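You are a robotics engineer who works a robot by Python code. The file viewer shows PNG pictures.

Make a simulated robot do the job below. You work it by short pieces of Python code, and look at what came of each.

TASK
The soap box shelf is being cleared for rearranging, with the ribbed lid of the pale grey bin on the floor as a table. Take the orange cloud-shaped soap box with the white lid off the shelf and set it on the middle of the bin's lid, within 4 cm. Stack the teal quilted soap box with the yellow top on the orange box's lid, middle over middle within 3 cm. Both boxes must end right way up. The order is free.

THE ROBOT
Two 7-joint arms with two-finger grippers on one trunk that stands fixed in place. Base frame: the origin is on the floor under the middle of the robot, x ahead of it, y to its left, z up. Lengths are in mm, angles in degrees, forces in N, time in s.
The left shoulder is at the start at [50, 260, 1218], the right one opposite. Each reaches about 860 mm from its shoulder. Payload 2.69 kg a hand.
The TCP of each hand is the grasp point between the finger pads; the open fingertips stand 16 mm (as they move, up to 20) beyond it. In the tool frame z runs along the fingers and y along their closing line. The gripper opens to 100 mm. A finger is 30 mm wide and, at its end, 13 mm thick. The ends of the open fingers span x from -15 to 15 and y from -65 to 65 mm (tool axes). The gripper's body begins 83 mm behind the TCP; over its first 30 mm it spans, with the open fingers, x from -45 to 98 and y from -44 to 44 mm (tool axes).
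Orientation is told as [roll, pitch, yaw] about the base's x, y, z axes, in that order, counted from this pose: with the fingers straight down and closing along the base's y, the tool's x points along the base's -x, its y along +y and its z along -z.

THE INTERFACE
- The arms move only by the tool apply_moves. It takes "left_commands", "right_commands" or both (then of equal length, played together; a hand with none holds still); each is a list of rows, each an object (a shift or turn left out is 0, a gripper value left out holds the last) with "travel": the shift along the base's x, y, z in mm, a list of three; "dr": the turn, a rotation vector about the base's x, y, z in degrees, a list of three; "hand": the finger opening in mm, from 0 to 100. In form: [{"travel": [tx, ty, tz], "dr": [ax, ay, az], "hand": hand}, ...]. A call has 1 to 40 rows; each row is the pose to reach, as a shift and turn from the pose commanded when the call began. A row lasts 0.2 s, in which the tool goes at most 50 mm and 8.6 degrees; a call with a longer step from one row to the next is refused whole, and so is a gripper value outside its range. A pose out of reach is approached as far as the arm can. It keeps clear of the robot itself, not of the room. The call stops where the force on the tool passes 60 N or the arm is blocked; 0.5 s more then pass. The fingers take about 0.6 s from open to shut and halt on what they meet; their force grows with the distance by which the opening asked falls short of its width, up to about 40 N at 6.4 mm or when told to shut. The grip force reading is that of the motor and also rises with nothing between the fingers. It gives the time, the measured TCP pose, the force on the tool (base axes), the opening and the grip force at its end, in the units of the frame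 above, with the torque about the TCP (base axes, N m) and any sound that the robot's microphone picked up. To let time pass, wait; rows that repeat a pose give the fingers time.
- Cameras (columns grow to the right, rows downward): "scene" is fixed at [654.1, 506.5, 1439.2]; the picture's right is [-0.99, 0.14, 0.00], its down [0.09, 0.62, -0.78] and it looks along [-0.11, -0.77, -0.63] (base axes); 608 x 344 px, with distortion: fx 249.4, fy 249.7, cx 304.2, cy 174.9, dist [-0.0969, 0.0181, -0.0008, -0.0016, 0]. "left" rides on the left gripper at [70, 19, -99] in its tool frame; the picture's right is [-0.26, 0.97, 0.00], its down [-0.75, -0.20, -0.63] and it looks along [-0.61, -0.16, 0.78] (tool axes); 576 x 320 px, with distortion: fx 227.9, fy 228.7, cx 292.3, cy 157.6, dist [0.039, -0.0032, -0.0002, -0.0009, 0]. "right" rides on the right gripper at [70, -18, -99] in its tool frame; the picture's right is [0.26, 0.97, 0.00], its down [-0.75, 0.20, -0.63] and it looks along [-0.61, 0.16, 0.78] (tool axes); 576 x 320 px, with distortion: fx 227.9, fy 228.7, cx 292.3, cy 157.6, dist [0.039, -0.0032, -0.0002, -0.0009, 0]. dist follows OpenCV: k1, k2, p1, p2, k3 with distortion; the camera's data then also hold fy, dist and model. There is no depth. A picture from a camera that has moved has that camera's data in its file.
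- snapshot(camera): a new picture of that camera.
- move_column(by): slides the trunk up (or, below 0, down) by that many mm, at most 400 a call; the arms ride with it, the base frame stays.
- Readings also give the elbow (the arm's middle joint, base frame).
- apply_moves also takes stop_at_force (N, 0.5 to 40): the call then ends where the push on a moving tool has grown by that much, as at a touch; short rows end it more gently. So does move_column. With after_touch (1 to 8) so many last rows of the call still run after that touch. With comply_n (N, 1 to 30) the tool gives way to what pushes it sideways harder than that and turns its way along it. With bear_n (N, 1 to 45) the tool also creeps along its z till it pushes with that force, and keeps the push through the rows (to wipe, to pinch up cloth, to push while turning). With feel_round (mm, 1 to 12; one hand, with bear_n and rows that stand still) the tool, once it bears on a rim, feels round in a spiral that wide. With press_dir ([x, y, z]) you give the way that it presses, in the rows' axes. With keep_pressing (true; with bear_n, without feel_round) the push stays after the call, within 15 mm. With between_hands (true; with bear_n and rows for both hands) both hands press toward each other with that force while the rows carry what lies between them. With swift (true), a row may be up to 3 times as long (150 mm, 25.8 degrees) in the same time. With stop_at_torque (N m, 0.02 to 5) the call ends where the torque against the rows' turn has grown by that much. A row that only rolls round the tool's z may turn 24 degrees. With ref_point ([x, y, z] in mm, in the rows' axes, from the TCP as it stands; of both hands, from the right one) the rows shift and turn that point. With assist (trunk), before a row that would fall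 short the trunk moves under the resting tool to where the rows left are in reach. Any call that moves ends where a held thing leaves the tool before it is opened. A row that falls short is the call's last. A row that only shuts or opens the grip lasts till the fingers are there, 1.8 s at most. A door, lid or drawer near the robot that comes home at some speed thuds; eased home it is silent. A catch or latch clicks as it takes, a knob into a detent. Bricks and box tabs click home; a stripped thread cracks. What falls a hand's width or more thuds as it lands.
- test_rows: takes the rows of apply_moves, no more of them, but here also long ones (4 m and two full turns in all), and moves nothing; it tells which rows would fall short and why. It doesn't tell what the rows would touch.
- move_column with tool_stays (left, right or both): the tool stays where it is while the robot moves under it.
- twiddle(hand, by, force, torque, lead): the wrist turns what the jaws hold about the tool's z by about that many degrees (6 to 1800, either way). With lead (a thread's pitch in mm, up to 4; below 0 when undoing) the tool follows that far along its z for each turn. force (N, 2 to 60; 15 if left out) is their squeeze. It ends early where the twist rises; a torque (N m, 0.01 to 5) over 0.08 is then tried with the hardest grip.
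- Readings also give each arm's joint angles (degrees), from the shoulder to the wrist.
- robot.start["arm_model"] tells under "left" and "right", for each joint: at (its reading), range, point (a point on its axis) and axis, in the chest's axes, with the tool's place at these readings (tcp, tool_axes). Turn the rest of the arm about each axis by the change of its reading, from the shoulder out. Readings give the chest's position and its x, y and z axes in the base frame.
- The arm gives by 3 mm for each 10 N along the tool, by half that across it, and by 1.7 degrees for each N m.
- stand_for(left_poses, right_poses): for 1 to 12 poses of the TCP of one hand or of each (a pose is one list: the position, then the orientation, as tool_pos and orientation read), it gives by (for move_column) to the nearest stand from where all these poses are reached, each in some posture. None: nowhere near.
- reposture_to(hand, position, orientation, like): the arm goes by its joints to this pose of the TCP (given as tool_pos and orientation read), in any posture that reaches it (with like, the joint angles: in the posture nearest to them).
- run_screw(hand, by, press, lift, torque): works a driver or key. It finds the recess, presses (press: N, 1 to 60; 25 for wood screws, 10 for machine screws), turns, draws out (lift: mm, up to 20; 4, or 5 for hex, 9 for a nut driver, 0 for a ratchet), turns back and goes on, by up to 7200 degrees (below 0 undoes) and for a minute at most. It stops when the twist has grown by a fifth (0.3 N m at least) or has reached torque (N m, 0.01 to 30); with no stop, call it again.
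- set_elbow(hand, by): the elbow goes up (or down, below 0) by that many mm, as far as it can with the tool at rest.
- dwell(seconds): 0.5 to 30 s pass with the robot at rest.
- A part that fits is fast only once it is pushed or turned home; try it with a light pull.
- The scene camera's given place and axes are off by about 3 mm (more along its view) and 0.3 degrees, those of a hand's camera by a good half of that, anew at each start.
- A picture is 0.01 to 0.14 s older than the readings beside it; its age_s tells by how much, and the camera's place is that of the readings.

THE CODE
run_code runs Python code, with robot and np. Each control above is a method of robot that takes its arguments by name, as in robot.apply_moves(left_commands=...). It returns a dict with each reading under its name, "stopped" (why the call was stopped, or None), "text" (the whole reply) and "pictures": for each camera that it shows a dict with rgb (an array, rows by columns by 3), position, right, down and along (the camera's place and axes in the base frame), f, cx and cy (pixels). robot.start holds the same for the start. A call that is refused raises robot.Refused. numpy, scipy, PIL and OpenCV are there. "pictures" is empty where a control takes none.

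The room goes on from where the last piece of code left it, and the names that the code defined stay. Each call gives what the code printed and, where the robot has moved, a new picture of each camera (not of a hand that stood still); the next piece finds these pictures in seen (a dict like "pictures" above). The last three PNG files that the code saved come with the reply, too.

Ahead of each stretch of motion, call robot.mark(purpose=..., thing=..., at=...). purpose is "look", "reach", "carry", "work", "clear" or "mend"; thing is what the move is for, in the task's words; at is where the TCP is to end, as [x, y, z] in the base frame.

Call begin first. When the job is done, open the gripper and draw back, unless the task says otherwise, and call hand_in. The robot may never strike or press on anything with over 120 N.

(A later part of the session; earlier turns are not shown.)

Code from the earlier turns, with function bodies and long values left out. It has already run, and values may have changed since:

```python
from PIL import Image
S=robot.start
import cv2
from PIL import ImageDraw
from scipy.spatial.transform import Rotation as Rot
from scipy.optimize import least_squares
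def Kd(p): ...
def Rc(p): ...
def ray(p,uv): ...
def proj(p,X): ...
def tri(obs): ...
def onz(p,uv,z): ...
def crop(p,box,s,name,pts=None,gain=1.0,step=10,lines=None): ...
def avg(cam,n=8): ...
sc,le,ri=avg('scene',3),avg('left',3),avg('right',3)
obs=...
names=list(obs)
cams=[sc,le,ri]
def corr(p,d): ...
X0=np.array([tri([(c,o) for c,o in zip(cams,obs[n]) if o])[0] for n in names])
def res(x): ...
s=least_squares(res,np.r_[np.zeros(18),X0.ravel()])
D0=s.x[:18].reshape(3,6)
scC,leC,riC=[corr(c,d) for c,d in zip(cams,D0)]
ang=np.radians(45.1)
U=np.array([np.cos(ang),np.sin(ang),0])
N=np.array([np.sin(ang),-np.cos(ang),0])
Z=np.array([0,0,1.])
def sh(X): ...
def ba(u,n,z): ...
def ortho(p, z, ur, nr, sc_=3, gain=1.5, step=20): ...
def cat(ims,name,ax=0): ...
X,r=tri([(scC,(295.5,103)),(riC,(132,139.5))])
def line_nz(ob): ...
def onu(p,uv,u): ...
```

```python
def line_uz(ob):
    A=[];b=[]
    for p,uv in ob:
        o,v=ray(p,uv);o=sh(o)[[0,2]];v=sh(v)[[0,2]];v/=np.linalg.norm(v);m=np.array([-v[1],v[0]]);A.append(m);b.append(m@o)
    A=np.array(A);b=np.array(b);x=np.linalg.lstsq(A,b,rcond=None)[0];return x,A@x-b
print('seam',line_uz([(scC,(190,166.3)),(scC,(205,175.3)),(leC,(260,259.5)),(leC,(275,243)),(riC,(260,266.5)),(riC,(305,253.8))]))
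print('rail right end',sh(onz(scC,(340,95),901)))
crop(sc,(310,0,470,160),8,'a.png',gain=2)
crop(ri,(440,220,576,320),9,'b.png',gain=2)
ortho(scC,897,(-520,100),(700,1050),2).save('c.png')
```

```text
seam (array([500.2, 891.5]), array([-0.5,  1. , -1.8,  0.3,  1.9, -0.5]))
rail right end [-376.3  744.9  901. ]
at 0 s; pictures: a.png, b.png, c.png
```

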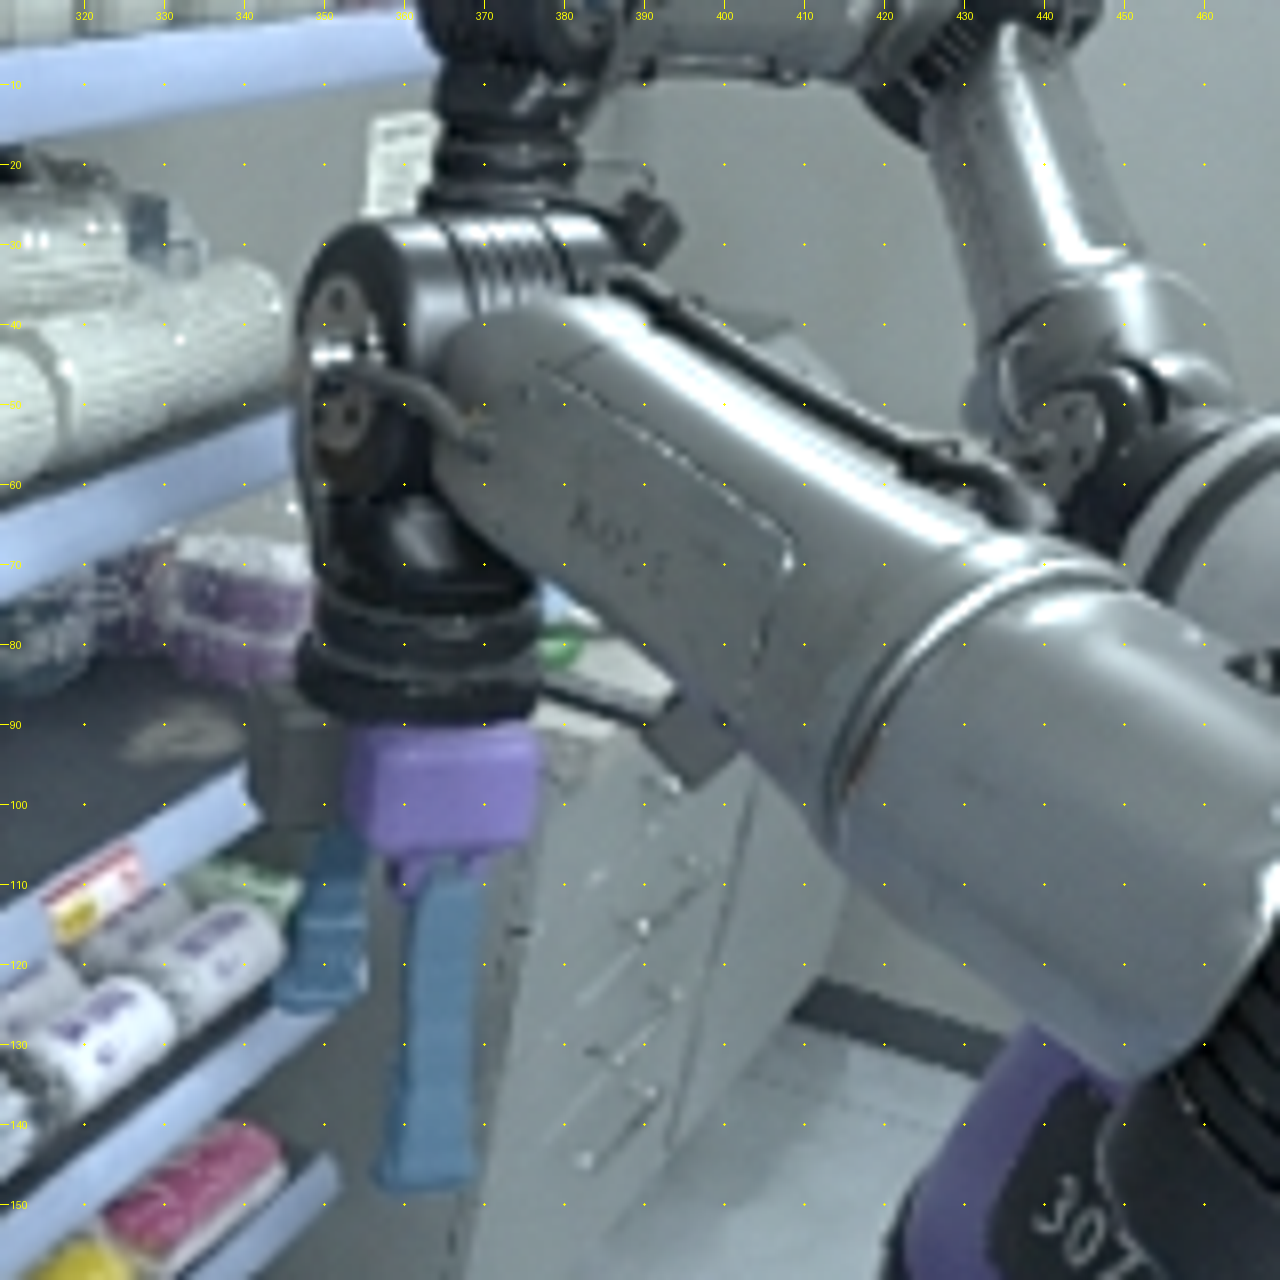

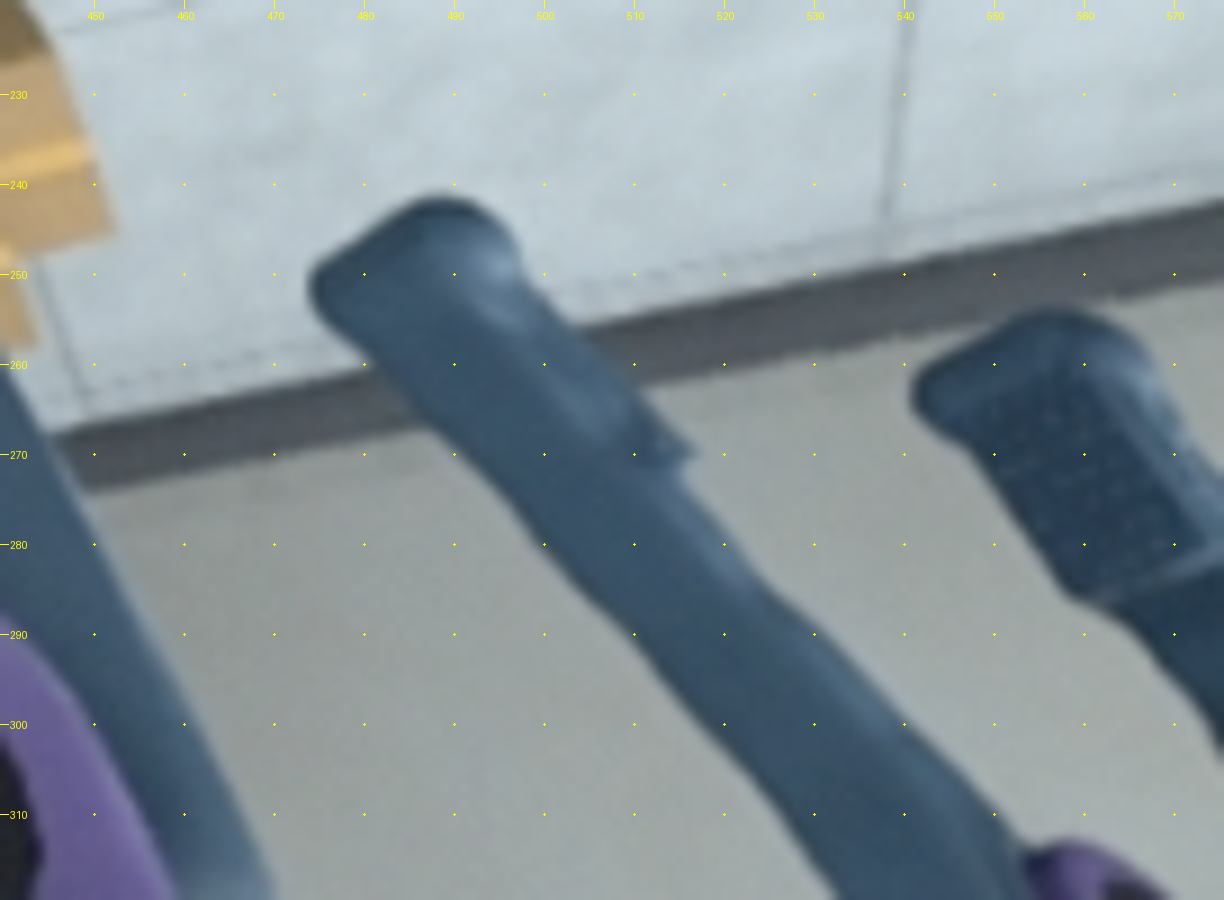

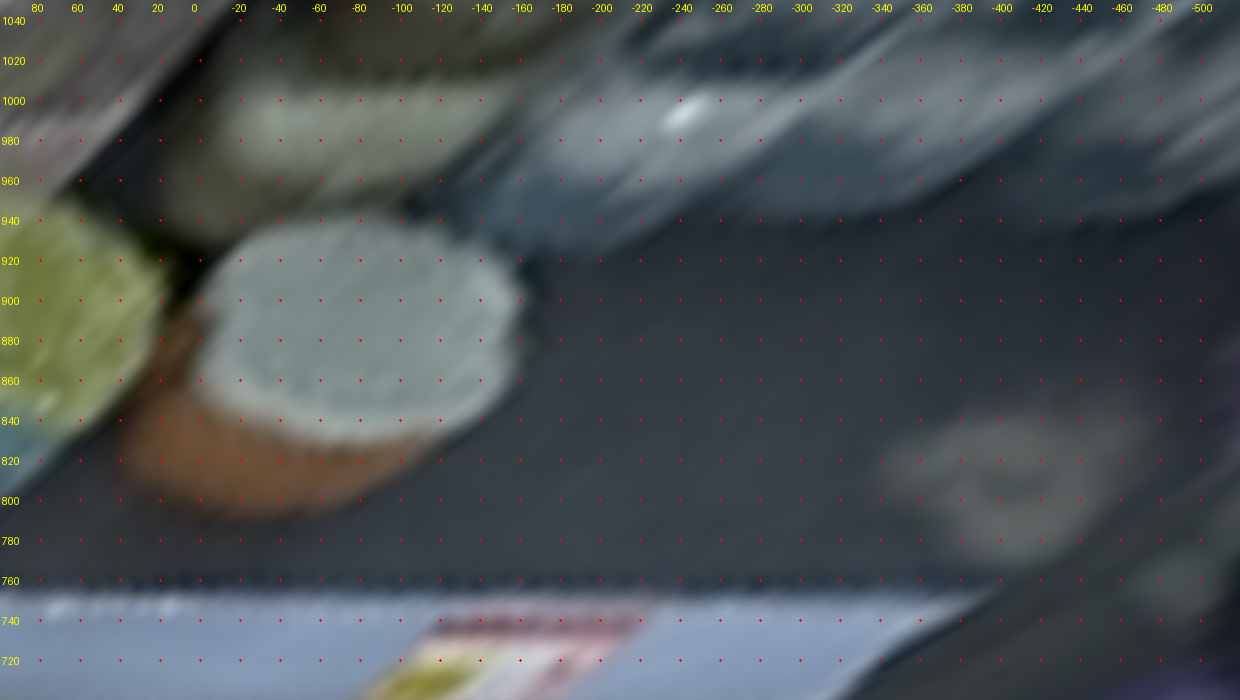

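```python
AM=S['arm_model']['right']
def fk(q,chest=np.array([-0.7,0.9,1217.7]),M=AM):
    R=np.eye(3);t=np.zeros(3);pts=[]
    for i in range(7):
        p=np.array(M['point'][i]);a=np.array(M['axis'][i]);a=a/np.linalg.norm(a)
        pts.append(R@p+t+chest)
        Ri=Rot.from_rotvec(a*np.radians(q[i]-M['at'][i])).as_matrix()
        t=t+R@(p-Ri@p);R=R@Ri
    return R@np.array(M['tcp'])+t+chest,R@np.array(M['tool_axes']).T,np.array(pts)
R0=np.diag([-1.,1,-1])
def o2R(o): return Rot.from_euler('xyz',o,degrees=True).as_matrix()@R0
def R2o(R): return Rot.from_matrix(R@R0.T).as_euler('xyz',degrees=True)
def gR(psi,p):
    # heading psi from +u toward +n, fingers pitched down by p, camera on top
    h=np.cos(np.radians(psi))*U+np.sin(np.radians(psi))*N;p=np.radians(p)
    z=h*np.cos(p)-Z*np.sin(p);x=h*np.sin(p)+Z*np.cos(p);return np.array([x,np.cross(z,x),z]).T
lo,hi=np.array(AM['range']).T
def ik(X,R,q0,chest,w=0.02):
    def f(q):
        x,r,_=fk(q,chest);return np.r_[x-X,np.degrees(Rot.from_matrix(r@R.T).as_rotvec())*4,w*(q-q0)]
    s=least_squares(f,np.clip(q0,lo+1,hi-1),bounds=(lo,hi));return s.x,np.linalg.norm(s.fun[:6])
rng=np.random.default_rng(0)
ch=np.array([-0.7,0.9,1217.7-240])
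poses={'orange':(ba(-35,840,915),gR(0,30)),'teal':(ba(135,843,915),gR(28,30)),'bin':(ba(357,506,435),gR(25,30))}
for k,(X,R) in poses.items():
    print(k,X,R2o(R));out=[]
    for i in range(25):
        q,e=ik(X,R,rng.uniform(lo,hi),ch)
        if e<1: out.append((fk(q,ch)[2][3,2],q))
    for _,q in sorted(out,key=lambda a:a[0]): print('  ',q,'elbow',sh(fk(q,ch)[2][3]))
print(robot.stand_for(right_poses=[list(map(float,np.r_[X,R2o(R)])) for X,R in poses.values()]))
```

```text
orange [ 570.3 -617.7  915. ] [   0.    60.  -134.9]
   [  66.4   48.6   17.1   38.6 -115.2  105.8  -72. ] elbow [-183.4  539.5  909.7]
   [  66.3   48.9   16.4   38.6   65.6 -105.6  108.2] elbow [-184.7  539.3  909.7]
   [  65.5   50.7   11.6   38.6 -108.9  103.8  -71.1] elbow [-193.3  538.4  910.3]
   [  68.2   45.5   25.6   38.6   54.4 -108.9  106.2] elbow [-167.4  541.   910.8]
   [  65.3   51.7    8.9   38.6 -105.9  102.8  -70.8] elbow [-198.   537.9  911. ]
   [  75.9   37.9   48.5   38.5 -156.6  115.   -82.1] elbow [-126.5  544.1  929.3]
   [ 70.3  64.1 -33.1  38.6 -68.4  89.8 -71.5] elbow [-249.3  530.7  941.6]
   [ 80.1  68.  -58.2  38.6 -52.1  84.8 -74.3] elbow [-262.8  527.8  964. ]
   [ 81.3  68.2 -60.9  38.6 -50.6  84.4 -74.6] elbow [-263.6  527.6  966.4]
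   [ 85.3  68.9 -69.3  38.6 -45.8  83.1 -75.7] elbow [-266.   526.9  973.6]
   [ 93.3  31.7  85.2  38.6 149.6 114.  -99.6] elbow [-93.3 543.3 994.8]
   [ 111.8   67.9 -122.7   38.6  -15.8   78.   -84.5] elbow [-266.3  523.9 1019.7]
   [-66.  112.7  52.4  38.7 -12.7  77.7 -85.5] elbow [-265.2  523.7 1024.2]
   [ 102.9   32.4  104.1   38.6  -56.8 -108.2   73.8] elbow [-100.2  540.1 1032.9]
   [-59.6 115.4  35.5  38.6  -0.9  77.3 -89.5] elbow [-257.9  523.4 1040.7]
   [-54.4 120.6  14.4  38.6  16.9  78.1 -95.4] elbow [-241.4  523.7 1062.1]
   [ 118.3   39.9  138.4   38.6   79.4   93.6 -109.1] elbow [-149.   532.1 1080.3]
   [ 121.2   42.8  147.    38.6   68.9   90.  -108.1] elbow [-165.5  530.1 1084.9]
   [ -56.6  134.3  -25.1   38.6 -120.6  -86.9   73.3] elbow [-180.8  528.4 1086.3]
teal [ 692.4 -499.4  915. ] [   0.    60.  -162.9]
   [  54.9   30.7   12.1   69.1 -133.9   80.2  -33.2] elbow [-100.1  510.4  831.7]
   [ 54.9  30.7  12.1  69.1  46.1 -80.1 146.8] elbow [-100.4  510.5  831.7]
   [ 54.4  32.7   9.4  69.1  48.8 -78.6 148.3] elbow [-110.4  512.7  833.3]
   [  62.8   14.2   36.3   69.1 -159.5   90.4  -48.7] elbow [-10.1 488.2 847.4]
   [ 65.9  10.6  42.6  69.1  13.6 -91.8 126.7] elbow [ 10.4 482.5 859.7]
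   [ 59.4  54.6 -28.   69.1  78.1 -58.1 159.2] elbow [-208.4  531.4  891.7]
   [ 78.4  64.  -64.5  69.1 -82.6  44.3 -20.1] elbow [-240.8  534.4  953.8]
   [ 80.1  64.3 -67.3  69.1  98.8 -43.5 159.7] elbow [-241.9  534.4  958. ]
   [ 89.6  65.4 -82.   69.1 105.9 -39.3 158.3] elbow [-246.1  533.8  979.4]
   [ 90.9  65.5 -84.   69.1 106.9 -38.7 158.1] elbow [-246.4  533.6  982.2]
   [ 90.9  65.5 -84.   69.1 106.9 -38.7 158.1] elbow [-246.4  533.6  982.2]
   [ 90.9  65.5 -84.   69.1 -73.1  38.7 -21.9] elbow [-246.4  533.6  982.2]
   [ 92.4  65.5 -86.4  69.1 -71.9  38.1 -22.3] elbow [-246.7  533.5  985.6]
   [ 99.9  65.4 -97.8  69.1 -65.8  35.1 -24.1] elbow [-247.4  532.4 1001.8]
   [-66.  116.6  60.   69.2 129.  -29.5 149.4] elbow [-244.   529.2 1035. ]
   [-66.  116.6  60.   69.1 -51.   29.5 -30.6] elbow [-243.9  529.2 1035. ]
   [ 128.2   56.5 -147.    69.1  -19.9   23.6  -49.1] elbow [-226.3  521.6 1082.6]
   [ 116.6    4.5  124.5   69.1  114.5   67.5 -100.8] elbow [  31.6  458.8 1114.5]
   [ -45.   134.2   10.4   69.1 -155.7  -24.   101.2] elbow [-188.7  509.4 1128.3]
   [126.4  13.8 143.   69.1 -83.2 -54.2  74.9] elbow [ -25.6  469.3 1153.4]
   [ 128.2   16.2  147.    69.1   92.6   51.1 -105.4] elbow [ -40.1  472.3 1158.6]
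   [ -44.8  147.    -8.9   69.1 -118.8  -33.2   80.9] elbow [-131.2  493.6 1159.1]
   [-44.8 147.   -8.9  69.1  61.2  33.1 -99.1] elbow [-131.2  493.6 1159.1]
bin [ 610.4 -104.3  435. ] [   0.    60.  -159.9]
   [  15.8   -4.3  -11.6   53.5 -148.2   11.9  -36. ] elbow [-52.  274.2 666.6]
   [  16.3   -2.3  -15.8   53.5 -153.2   10.8  -26.5] elbow [-57.4 283.2 666.8]
   [ 16.3  -2.1 -16.1  53.5  26.4 -10.8 154.2] elbow [-57.7 283.9 666.8]
   [  17.3    0.7  -22.3   53.5 -164.     9.6   -9. ] elbow [-64.6 297.7 668.1]
   [ 15.7 -15.2  10.6  53.5  42.7 -19.  110. ] elbow [-15.7 233.8 675.4]
   [ 24.4  10.7 -47.9  53.5 149.3  11.6  63.4] elbow [-78.1 355.1 685.4]
   [ 25.5  11.7 -51.2  53.5 146.3  12.4  69.5] elbow [-78.1 361.9 688.7]
   [ 18.6 -23.   28.3  53.5  41.8 -24.8  93.1] elbow [ 17.3 214.2 691.8]
   [ 18.6 -23.   28.3  53.5  41.8 -24.8  93. ] elbow [ 17.3 214.2 691.8]
   [ 18.6 -23.   28.3  53.5  41.8 -24.8  93.1] elbow [ 17.3 214.2 691.8]
   [ 18.6 -23.   28.3  53.5  41.9 -24.8  93. ] elbow [ 17.3 214.2 691.8]
   [ 18.6 -23.   28.3  53.5  41.8 -24.8  93. ] elbow [ 17.3 214.2 691.8]
   [ 46.2  16.9 -99.6  53.5 -40.7 -26.7 -58.3] elbow [-41.6 435.  752.7]
   [  48.    16.6 -103.9   53.5  140.3   27.9  124.8] elbow [-35.6 438.5 759. ]
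   [  48.5   16.5 -104.9   53.5  -39.5  -28.2  -54.5] elbow [-34.1 439.2 760.6]
   [  52.    15.3 -113.    53.5  -37.5  -30.5  -48.6] elbow [-21.7 443.7 772.5]
   [  64.     5.3 -147.    53.5  -25.7  -39.   -24.7] elbow [ 41.  436.5 818.1]
{'stopped': None, 'text': 'by: None', 'by': None, 'pictures': {}}
at 0 s; pictures: scene
```

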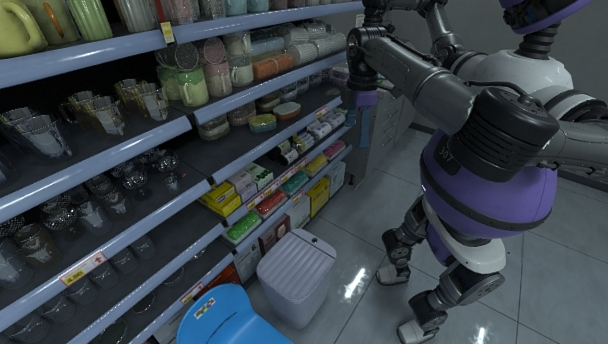

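```python
def pose(X,R): return list(map(float,np.r_[X,R2o(R)]))
for k,(X,R) in poses.items(): print(k,robot.stand_for(right_poses=[pose(X,R)])['text'])
for p in (25,30,35,40,50):
    for psi in (-40,-20,0,25,50):
        print(p,psi,robot.stand_for(right_poses=[pose(ba(345,506,435),gR(psi,p))])['text'])
```

```text
orange by: None
teal by: -200.0
bin by: None
25 -40 by: None
25 -20 by: None
25 0 by: None
25 25 by: None
25 50 by: None
30 -40 by: None
30 -20 by: None
30 0 by: None
30 25 by: None
30 50 by: None
35 -40 by: None
35 -20 by: None
35 0 by: None
35 25 by: -200.0
35 50 by: None
40 -40 by: None
40 -20 by: None
40 0 by: None
40 25 by: -200.0
40 50 by: None
50 -40 by: None
50 -20 by: None
50 0 by: None
50 25 by: -200.0
50 50 by: None
at 0 s; pictures: scene
```

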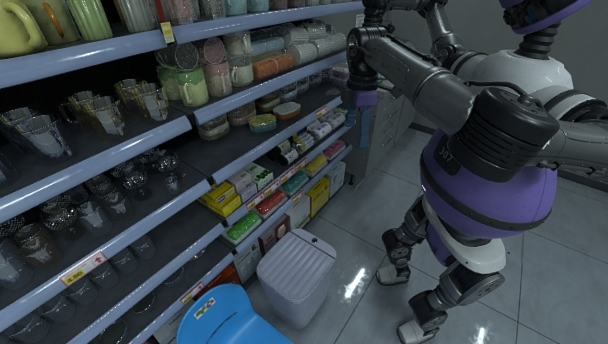

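```python
Xc=np.array(S['right_tool_pos']);Rcur=o2R(S['right_orientation'])
def row(X,R,X0,R0_,hand=None):
    d={'travel':[float(v) for v in X-X0],'dr':[float(v) for v in np.degrees(Rot.from_matrix(R@R0_.T).as_rotvec())]}
    if hand is not None:d['hand']=float(hand)
    return d
for dz in (200,270):
    up=Z*dz
    W=[(ba(-130,660,990)+up,gR(20,35)),(ba(-130,840,950)+up,gR(0,30)),(ba(-35,840,915)+up,gR(0,30)),(ba(-35,640,945)+up,gR(0,30)),(ba(250,520,700)+up,gR(20,30)),(ba(357,506,435)+up,gR(25,30))]
    rows=[row(X,R,Xc,Rcur) for X,R in W]
    print(rows[0])
    for n in (3,6):
        r=robot.test_rows(right_commands=rows[:n]);print(dz,n,r['text'])
```

```text
{'travel': [91.2409887099605, -148.65941555211822, 2.599999999999909], 'dr': [72.53737049766377, 16.20861572553184, -139.03009429301997]}
200 3 every row is in reach
200 6 every row is in reach
{'travel': [91.2409887099605, -148.65941555211822, 72.59999999999991], 'dr': [72.53737049766377, 16.20861572553184, -139.03009429301997]}
270 3 every row is in reach
270 6 every row is in reach
at 0 s; pictures: scene
```

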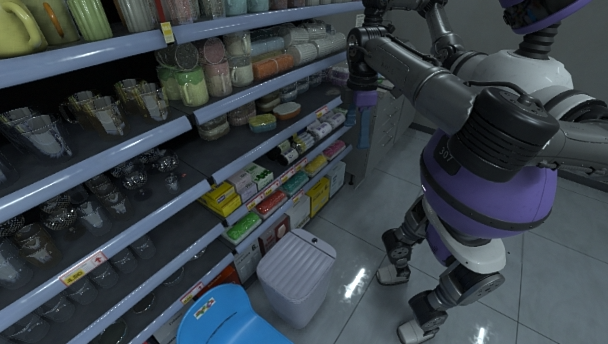

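```python
def totool(p,X,o):
    R=o2R(o);q=dict(p)
    for k in('right','down','along'):q[k]=R.T@np.array(p[k])
    q['position']=R.T@(np.array(p['position'])-X);return q
riT=totool(ri,np.array(S['right_tool_pos']),S['right_orientation']);leT=totool(le,np.array(S['left_tool_pos']),S['left_orientation'])
print(riT['position'],leT['position'],np.round(riT['along']*1000),np.round(leT['along']*1000))
def onx(p,uv,x):
    o,v=ray(p,uv);return o+v*(x-o[0])/v[0]
for nm,uv,x in [('rear top',(201.5,135.5),15),('rear bot',(200,173),-15),('front top',(203,98),15),('tip',(187,85),15),('inner shank',(187,200),-8),('inner shank',(185,238),-8),('outer',(143,210),8),('outer',(94,290),8),
   ('R rear top',(392,178),15),('R rear bot',(371,204),-15),('R front bot',(369,168),-15),('R front top',(391,147),15),('R shank',(386,275),-8),('housing',(185,240),10)]:
    print(nm,onx(riT,uv,x))
print(tri([(riT,(201.5,135.5)),(leT,(195,172.5))]),tri([(riT,(200,173)),(leT,(216,202))]))
DZ=250
ch=np.array([-0.7,0.9,1217.7-DZ])
q0=np.array(S['right_joint angles'])
X1,R1=ba(-130,690,1005),gR(35,25)
# cartesian, least change
q=q0.copy();Xs=Xc-Z*DZ;rv=Rot.from_matrix(R1@Rcur.T).as_rotvec()
for t in np.linspace(0,1,21)[1:]:
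    q,e=ik(Xs+(X1-Xs)*t,Rot.from_rotvec(rv*t).as_matrix()@Rcur,q,ch,0.1)
    if round(t*20)%4==0: print(round(t,2),q,round(e,1),sh(fk(q,ch)[2][3]),sh(fk(q,ch)[2][5]))
q1,e=ik(X1,R1,np.array([45,60,-20,100,-100,70,-40.]),ch,0.1);print('goal',q1,e)
for t in np.linspace(0,1,11):
    x,r,pts=fk(q0+(q1-q0)*t,ch);print(round(t,1),'tcp',sh(x),'wrist',sh(pts[5]),'elbow',sh(pts[3]))
```

```text
[ 68.8 -18.  -99.7] [ 70.   20.1 -97.4] [-609.  161.  777.] [-609. -160.  777.]
rear top [ 15.  -38.3 -29.3]
rear bot [-15.  -41.5 -19.1]
front top [ 15.  -45.8  -1.7]
tip [ 15.  -55.6   6.9]
inner shank [ -8.  -39.7 -41. ]
inner shank [ -8.  -35.  -56.4]
outer [  8.  -44.8 -58.8]
outer [  8.  -44.3 -79. ]
R rear top [ 15.   39.1 -30.8]
R rear bot [-15.   48.5 -18.6]
R front bot [-15.   56.4  13. ]
R front top [15.  47.8 -6.1]
R shank [ -8.   38.8 -59.8]
housing [ 10.  -30.8 -67.1]
(array([ 12. , -39.9, -22.6]), [[1.0, -4.1], [0.7, 3.7]]) (array([ -8.7, -40.1, -22.8]), [[1.0, -3.7], [0.4, 3.4]])
0.2 [  32.5  119.9  -19.7  113.   -43.5   87.8 -139.8] 0.0 [-402.8  372.9 1111.5] [-150.1  567.4 1145.5]
0.4 [  37.9  121.6  -32.7  104.2  -30.7   80.2 -126. ] 0.0 [-413.5  358.4 1107.2] [-217.1  610.7 1131.6]
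0.6 [  42.   125.1  -44.   101.4  -17.8   67.7 -110.4] 0.0 [-422.4  337.  1109.8] [-270.1  619.1 1110.1]
0.8 [ 42.9 130.1 -51.  104.2  -6.   50.  -92.6] 0.0 [-424.6  312.6 1123.3] [-293.6  603.7 1093.3]
1.0 [ 37.1 136.4 -51.1 109.4   5.9  28.9 -72.5] 0.0 [-407.9  296.  1157.4] [-282.2  583.5 1091.6]
goal [  25.1   50.    52.1  109.3 -107.9  105.5  -15.4] 0.25095040460815105
0.0 tcp [-88.  488.9 937.9] wrist [ -88.4  488.3 1142.9] elbow [-389.8  380.5 1125. ]
0.1 tcp [-68.3 507.4 952.3] wrist [ -88.6  490.3 1155.6] elbow [-391.1  403.7 1094.2]
0.2 tcp [-51.8 525.2 969.7] wrist [ -94.6  493.4 1167.7] elbow [-389.2  424.3 1061.7]
0.3 tcp [-40.3 543.1 989.1] wrist [-106.4  498.3 1177.9] elbow [-384.1  442.  1027.8]
0.4 tcp [ -35.   561.5 1008.8] wrist [-123.6  505.3 1184.9] elbow [-375.8  456.7  993.1]
0.5 tcp [ -36.8  580.9 1026.5] wrist [-145.3  514.8 1187.3] elbow [-364.5  468.1  957.9]
0.6 tcp [ -45.6  601.8 1039.9] wrist [-170.7  526.5 1183.7] elbow [-350.2  476.1  922.8]
0.7 tcp [ -60.9  624.  1046.4] wrist [-198.6  540.1 1173. ] elbow [-333.1  480.5  888.1]
0.8 tcp [ -81.3  646.9 1044. ] wrist [-227.4  554.9 1154.4] elbow [-313.4  481.2  854.5]
0.9 tcp [-105.1  669.5 1030.6] wrist [-255.8  569.8 1127.4] elbow [-291.5  478.1  822.2]
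1.0 tcp [-129.9  690.2 1005.1] wrist [-282.1  583.7 1091.8] elbow [-267.4  471.4  791.9]
at 0 s; pictures: none, as the robot has not moved
```

```python
def ony(p,uv,y):
    o,v=ray(p,uv);return o+v*(y-o[1])/v[1]
print('toeR',onz(scC,(378,277),20),'toeL',onz(scC,(399,333),20))
for uv in [(399,252),(418,215)]: print('R',ony(scC,uv,-60))
for uv in [(433,318),(480,287)]: print('L',ony(scC,uv,150))
crop(sc,(330,170,560,344),6,'a.png',gain=2)
for q2 in (60,70,80,90):
    q1,e=ik(X1,R1,np.array([45,q2,(80-q2)*1.5,109,-80,70,-30.]),ch,0.1);print('goal',q1,round(e,1),sh(fk(q1,ch)[2][3]))
    q=q1.copy();Xp,Rp=X1,R1
    for X,R in [(ba(-130,840,950),gR(0,30)),(ba(-45,840,920),gR(0,30)),(ba(-35,640,945),gR(0,30)),(ba(250,520,700),gR(20,30)),(ba(330,495,440),gR(25,30))]:
        rv=Rot.from_matrix(R@Rp.T).as_rotvec()
        for t in np.linspace(0,1,9)[1:]: q,e=ik(Xp+(X-Xp)*t,Rot.from_rotvec(rv*t).as_matrix()@Rp,q,ch,0.1)
        print('    ',q,round(e,1),sh(fk(q,ch)[2][3]));Xp,Rp=X,R
```

```text
toeR [ 107.6 -159.1   20. ] toeL [108.3 163.2  20. ]
R [131.  -60.  445.2]
R [118.  -60.  699.6]
L [-63.2 150.  102.4]
L [-185.6  150.   393.3]
goal [  17.2   53.7   53.8  109.3 -103.2   99.4  -13.7] 0.1 [-297.9  458.4  796.9]
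     [  84.1   60.8   -3.9   21.4 -106.7  109.4  -79.7] 1.2 [-236.9  536.4  970.8]
     [  67.9   54.5    2.7   37.1 -101.   102.5  -70.4] 0.0 [-209.1  538.5  914.5]
     [ 25.3  46.8  38.3 103.4 -88.  108.5 -30.4] 0.0 [-249.8  469.5  778.6]
     [   6.5    5.2   -2.2  117.1 -154.7   66.   -18.1] 0.1 [-129.1  279.2  643.4]
     [   8.9   -2.7  -11.4   65.6 -155.4   16.7  -28.6] 0.1 [-85.2 253.9 645.3]
goal [  17.1   53.8   53.8  109.3 -103.1   99.3  -13.6] 0.2 [-298.3  458.3  797.1]
     [  84.1   60.8   -3.9   21.4 -106.6  109.4  -79.7] 1.2 [-236.9  536.4  970.8]
     [  67.9   54.5    2.6   37.1 -100.9  102.5  -70.4] 0.0 [-209.2  538.5  914.6]
     [ 25.2  46.9  38.3 103.4 -87.9 108.4 -30.4] 0.0 [-250.3  469.4  778.8]
     [   6.6    5.3   -2.3  117.1 -154.6   66.   -18. ] 0.1 [-129.4  279.6  643.5]
     [   8.9   -2.7  -11.4   65.6 -155.5   16.7  -28.5] 0.1 [-85.3 254.1 645.3]
goal [  17.    53.8   53.8  109.3 -103.1   99.3  -13.6] 0.2 [-298.8  458.1  797.3]
     [  84.1   60.8   -4.    21.4 -106.5  109.3  -79.7] 1.2 [-237.   536.4  970.8]
     [  67.9   54.5    2.5   37.1 -100.9  102.5  -70.3] 0.0 [-209.3  538.4  914.6]
     [ 25.2  47.   38.2 103.4 -87.8 108.3 -30.4] 0.0 [-250.8  469.3  778.9]
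     [   6.6    5.4   -2.3  117.1 -154.6   66.   -18. ] 0.1 [-129.7  279.9  643.5]
     [   8.9   -2.6  -11.5   65.6 -155.6   16.7  -28.4] 0.1 [-85.4 254.2 645.3]
goal [ 72.4 120.5 -59.2 109.3 -51.4  40.4 -27.1] 0.4 [-456.9  323.7 1023.6]
     [ 95.3  67.8 -62.1  20.8 -59.1 100.7 -81.1] 0.9 [-262.   527.6  990.2]
     [ 83.9  68.3 -60.9  37.1 -52.   86.8 -74.1] 0.0 [-263.6  527.8  962.7]
     [ 75.2 104.6 -65.  103.4 -38.   58.6 -54.8] 0.0 [-421.4  403.1  992.6]
     [  41.9   55.4  -63.7  117.1 -162.5   40.6   52. ] 0.1 [-233.9  502.6  823. ]
     [  10.1    1.8  -18.7   65.6 -164.    15.   -12.2] 0.1 [-97.4 274.9 646.1]
at 0 s; pictures: a.png
```

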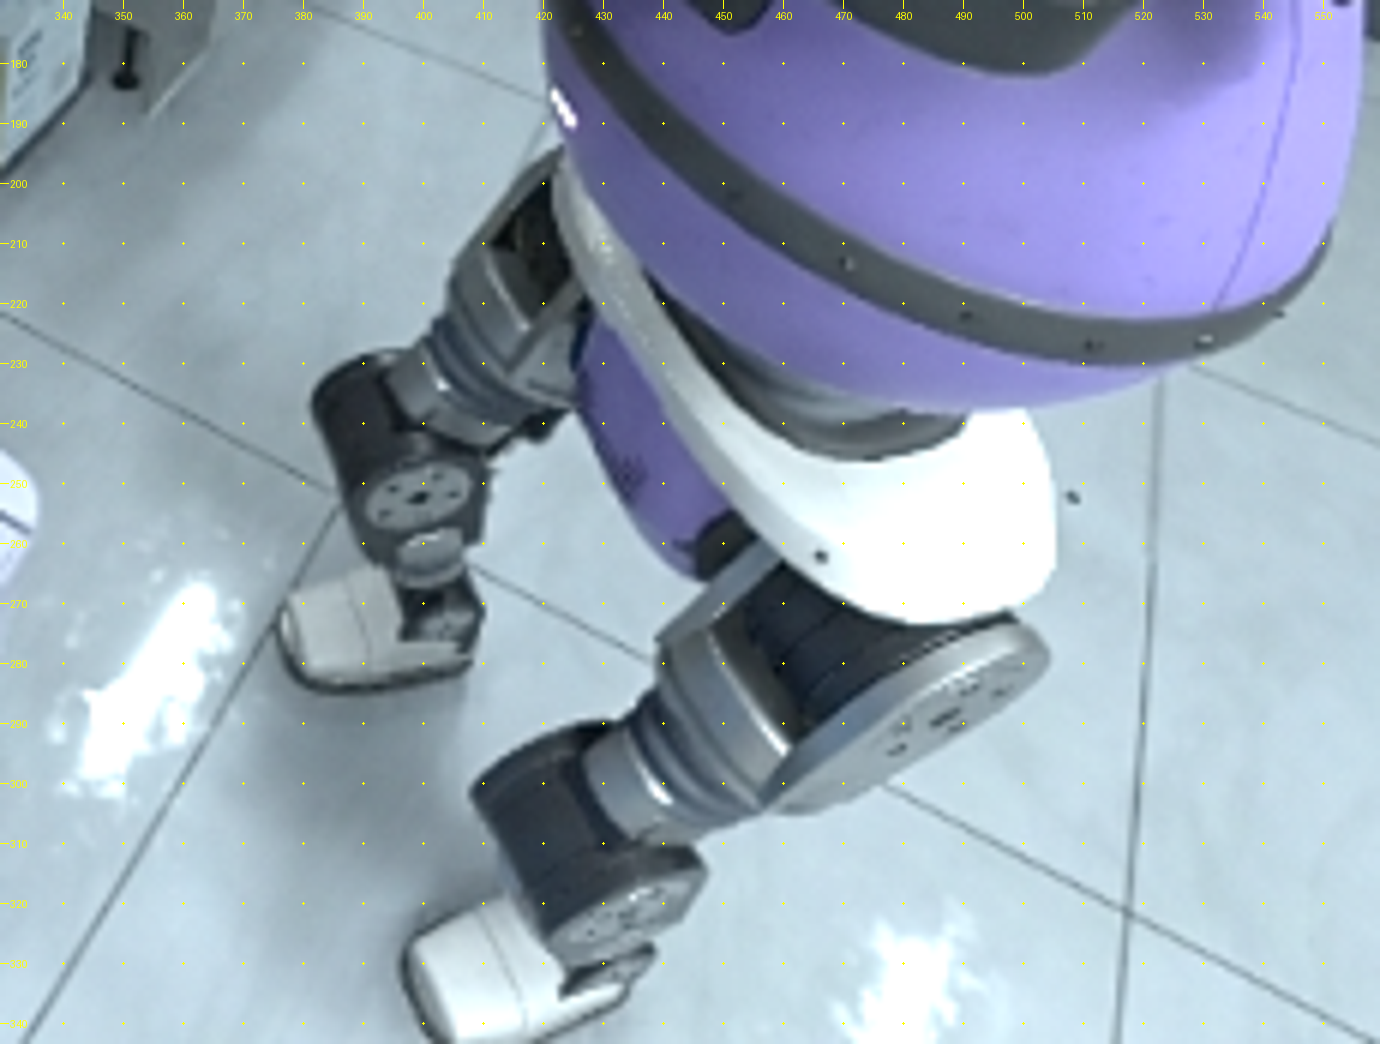

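```python
def camat(X,R):
    q=dict(riT)
    for k in('right','down','along'):q[k]=R@riT[k]
    q['position']=X+R@riT['position'];return q
pts=np.array([ba(-93,800,935),ba(-93,880,935),ba(48,800,935),ba(48,880,935),ba(-22,795,892),ba(138,843,936)])
for X,R in [(ba(-130,670,1005),gR(35,25)),(ba(-130,680,1000),gR(35,18)),(ba(-140,690,985),gR(30,18)),(ba(-140,690,985),gR(40,15))]:
    print(proj(camat(X,R),pts).round().tolist(), sh(camat(X,R)['position']))
```

```text
[[365.0, 106.0], [415.0, 88.0], [302.0, 15.0], [352.0, 9.0], [315.0, 85.0], [298.0, -34.0]] [-169.8  620.1 1109.5]
[[355.0, 119.0], [403.0, 103.0], [291.0, 37.0], [338.0, 32.0], [305.0, 102.0], [286.0, -4.0]] [-179.9  623.1 1096.2]
[[357.0, 110.0], [412.0, 99.0], [298.0, 25.0], [348.0, 24.0], [309.0, 93.0], [297.0, -14.0]] [-194.6  637.6 1081.2]
[[338.0, 104.0], [384.0, 87.0], [265.0, 27.0], [313.0, 23.0], [286.0, 93.0], [257.0, -11.0]] [-188.5  625.7 1077.2]
at 0 s; pictures: none, as the robot has not moved
```

```python
def show(r):
    global last
    last=r
    X=np.array(r['right_tool_pos']);R=o2R(r['right_orientation']);z=sh(R[:,2])
    print('stopped',r['stopped'],'| tcp',X,'shelf',sh(X),'psi %.1f pitch %.1f roll %.1f'%(np.degrees(np.arctan2(z[1],z[0])),-np.degrees(np.arcsin(z[2])),np.degrees(np.arcsin(R[2,1]))))
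    print('  F',r['right_ft_force'],'T',r['right_ft_torque'],'grip',r['right_grip_width'],r['right_grip_force'],'q',r['right_joint angles'],'elbow',sh(r['right_elbow']),'chest',r['chest position'])
    for k in r:
        if 'sound' in k: print(k,r[k])
X1,R1=ba(-130,675,1000),gR(35,18)
robot.mark(purpose='reach',thing='orange cloud-shaped soap box',at=[float(v) for v in X1])
r=robot.move_column(by=-225);show(r)
ch=np.array(r['chest position']);q0=np.array(r['right_joint angles'])
q1,e=ik(X1,R1,np.array([20,62,45,109,-95,90,-15.]),ch,0.1);print(q1,e)
ok=r['stopped'] is None and e<1
for t in np.linspace(0,1,11):
    x,R,pp=fk(q0+(q1-q0)*t,ch)
    ex=sh(np.array([x+R@np.array(v) for v in [(0,65,16),(0,-65,16),(98,44,-100),(98,-44,-100)]]))
    ok&=ex[2:,1].max()<700 and (ex[:2,1].max()<720 or (ex[:2,2].max()<1070 and ex[:2,2].min()>930))
print(ok)
if ok:
    r=robot.reposture_to(hand='right',position=[float(v) for v in X1],orientation=[float(v) for v in R2o(R1)],like=[float(v) for v in q1]);show(r)
```

```text
stopped None | tcp [ 285.7 -408.3  963.9] shelf [-87.5 490.6 963.9] psi 0.2 pitch 89.9 roll 0.1
  F [1.2, 0.9, -0.5] T [-0.02, 0.01, -0.03] grip 99.8 0.1 q [25.9, 120.5, -5.4, 126.4, -54.5, 91.1, -151.7] elbow [-391.4  381.7 1150.2] chest [0.5, 0.2, 993.8]
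[   9.2   44.5   61.   116.  -101.8   93.1  -17.6] 0.09191810670235974
True
stopped None | tcp [ 386.1 -569.5 1000.7] shelf [-130.9  675.5 1000.7] psi 34.6 pitch 17.8 roll -0.2
  F [0.2, 0.4, -0.3] T [0.04, 0.02, -0.02] grip 99.8 0.1 q [45.7, 134.2, -61.5, 115.7, 19.7, 23.9, -92.6] elbow [-427.7  288.6 1152.1] chest [0.6, -1.3, 992.1]
at 5 s; pictures: scene, right, left
```

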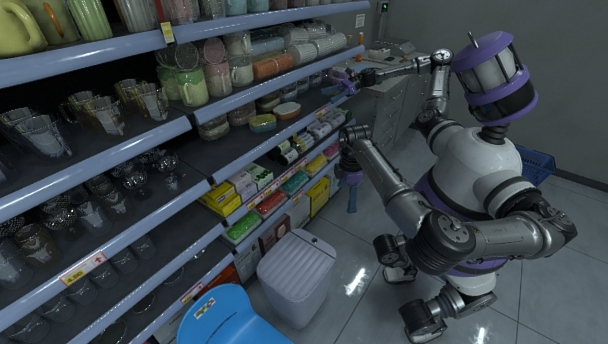

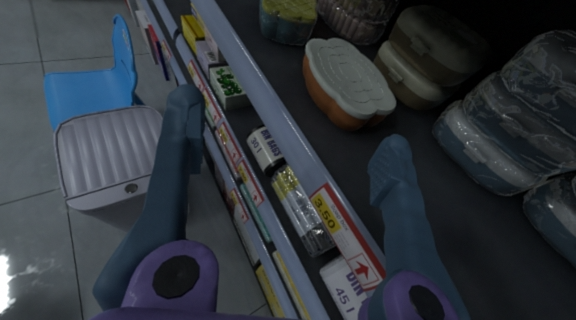

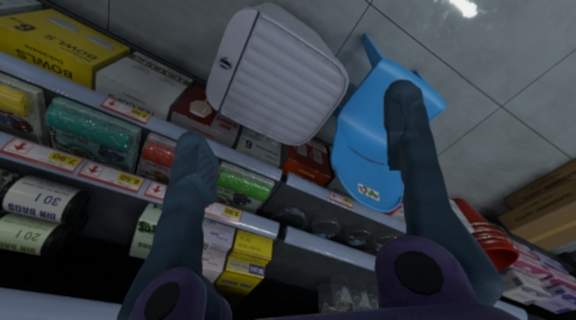

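```python
sc1,le1,ri1=avg('scene',2),avg('left',2),avg('right',4)
crop(ri1,(250,0,450,145),8,'a.png',gain=2)
crop(ri1,(40,80,400,310),5,'b.png',gain=1.6)
cat([ortho(ri1,z,(-140,100),(760,940),4,gain=2,step=10) for z in (935,892)],'c.png',1)
```

```text
at 5 s; pictures: a.png, b.png, c.png
```

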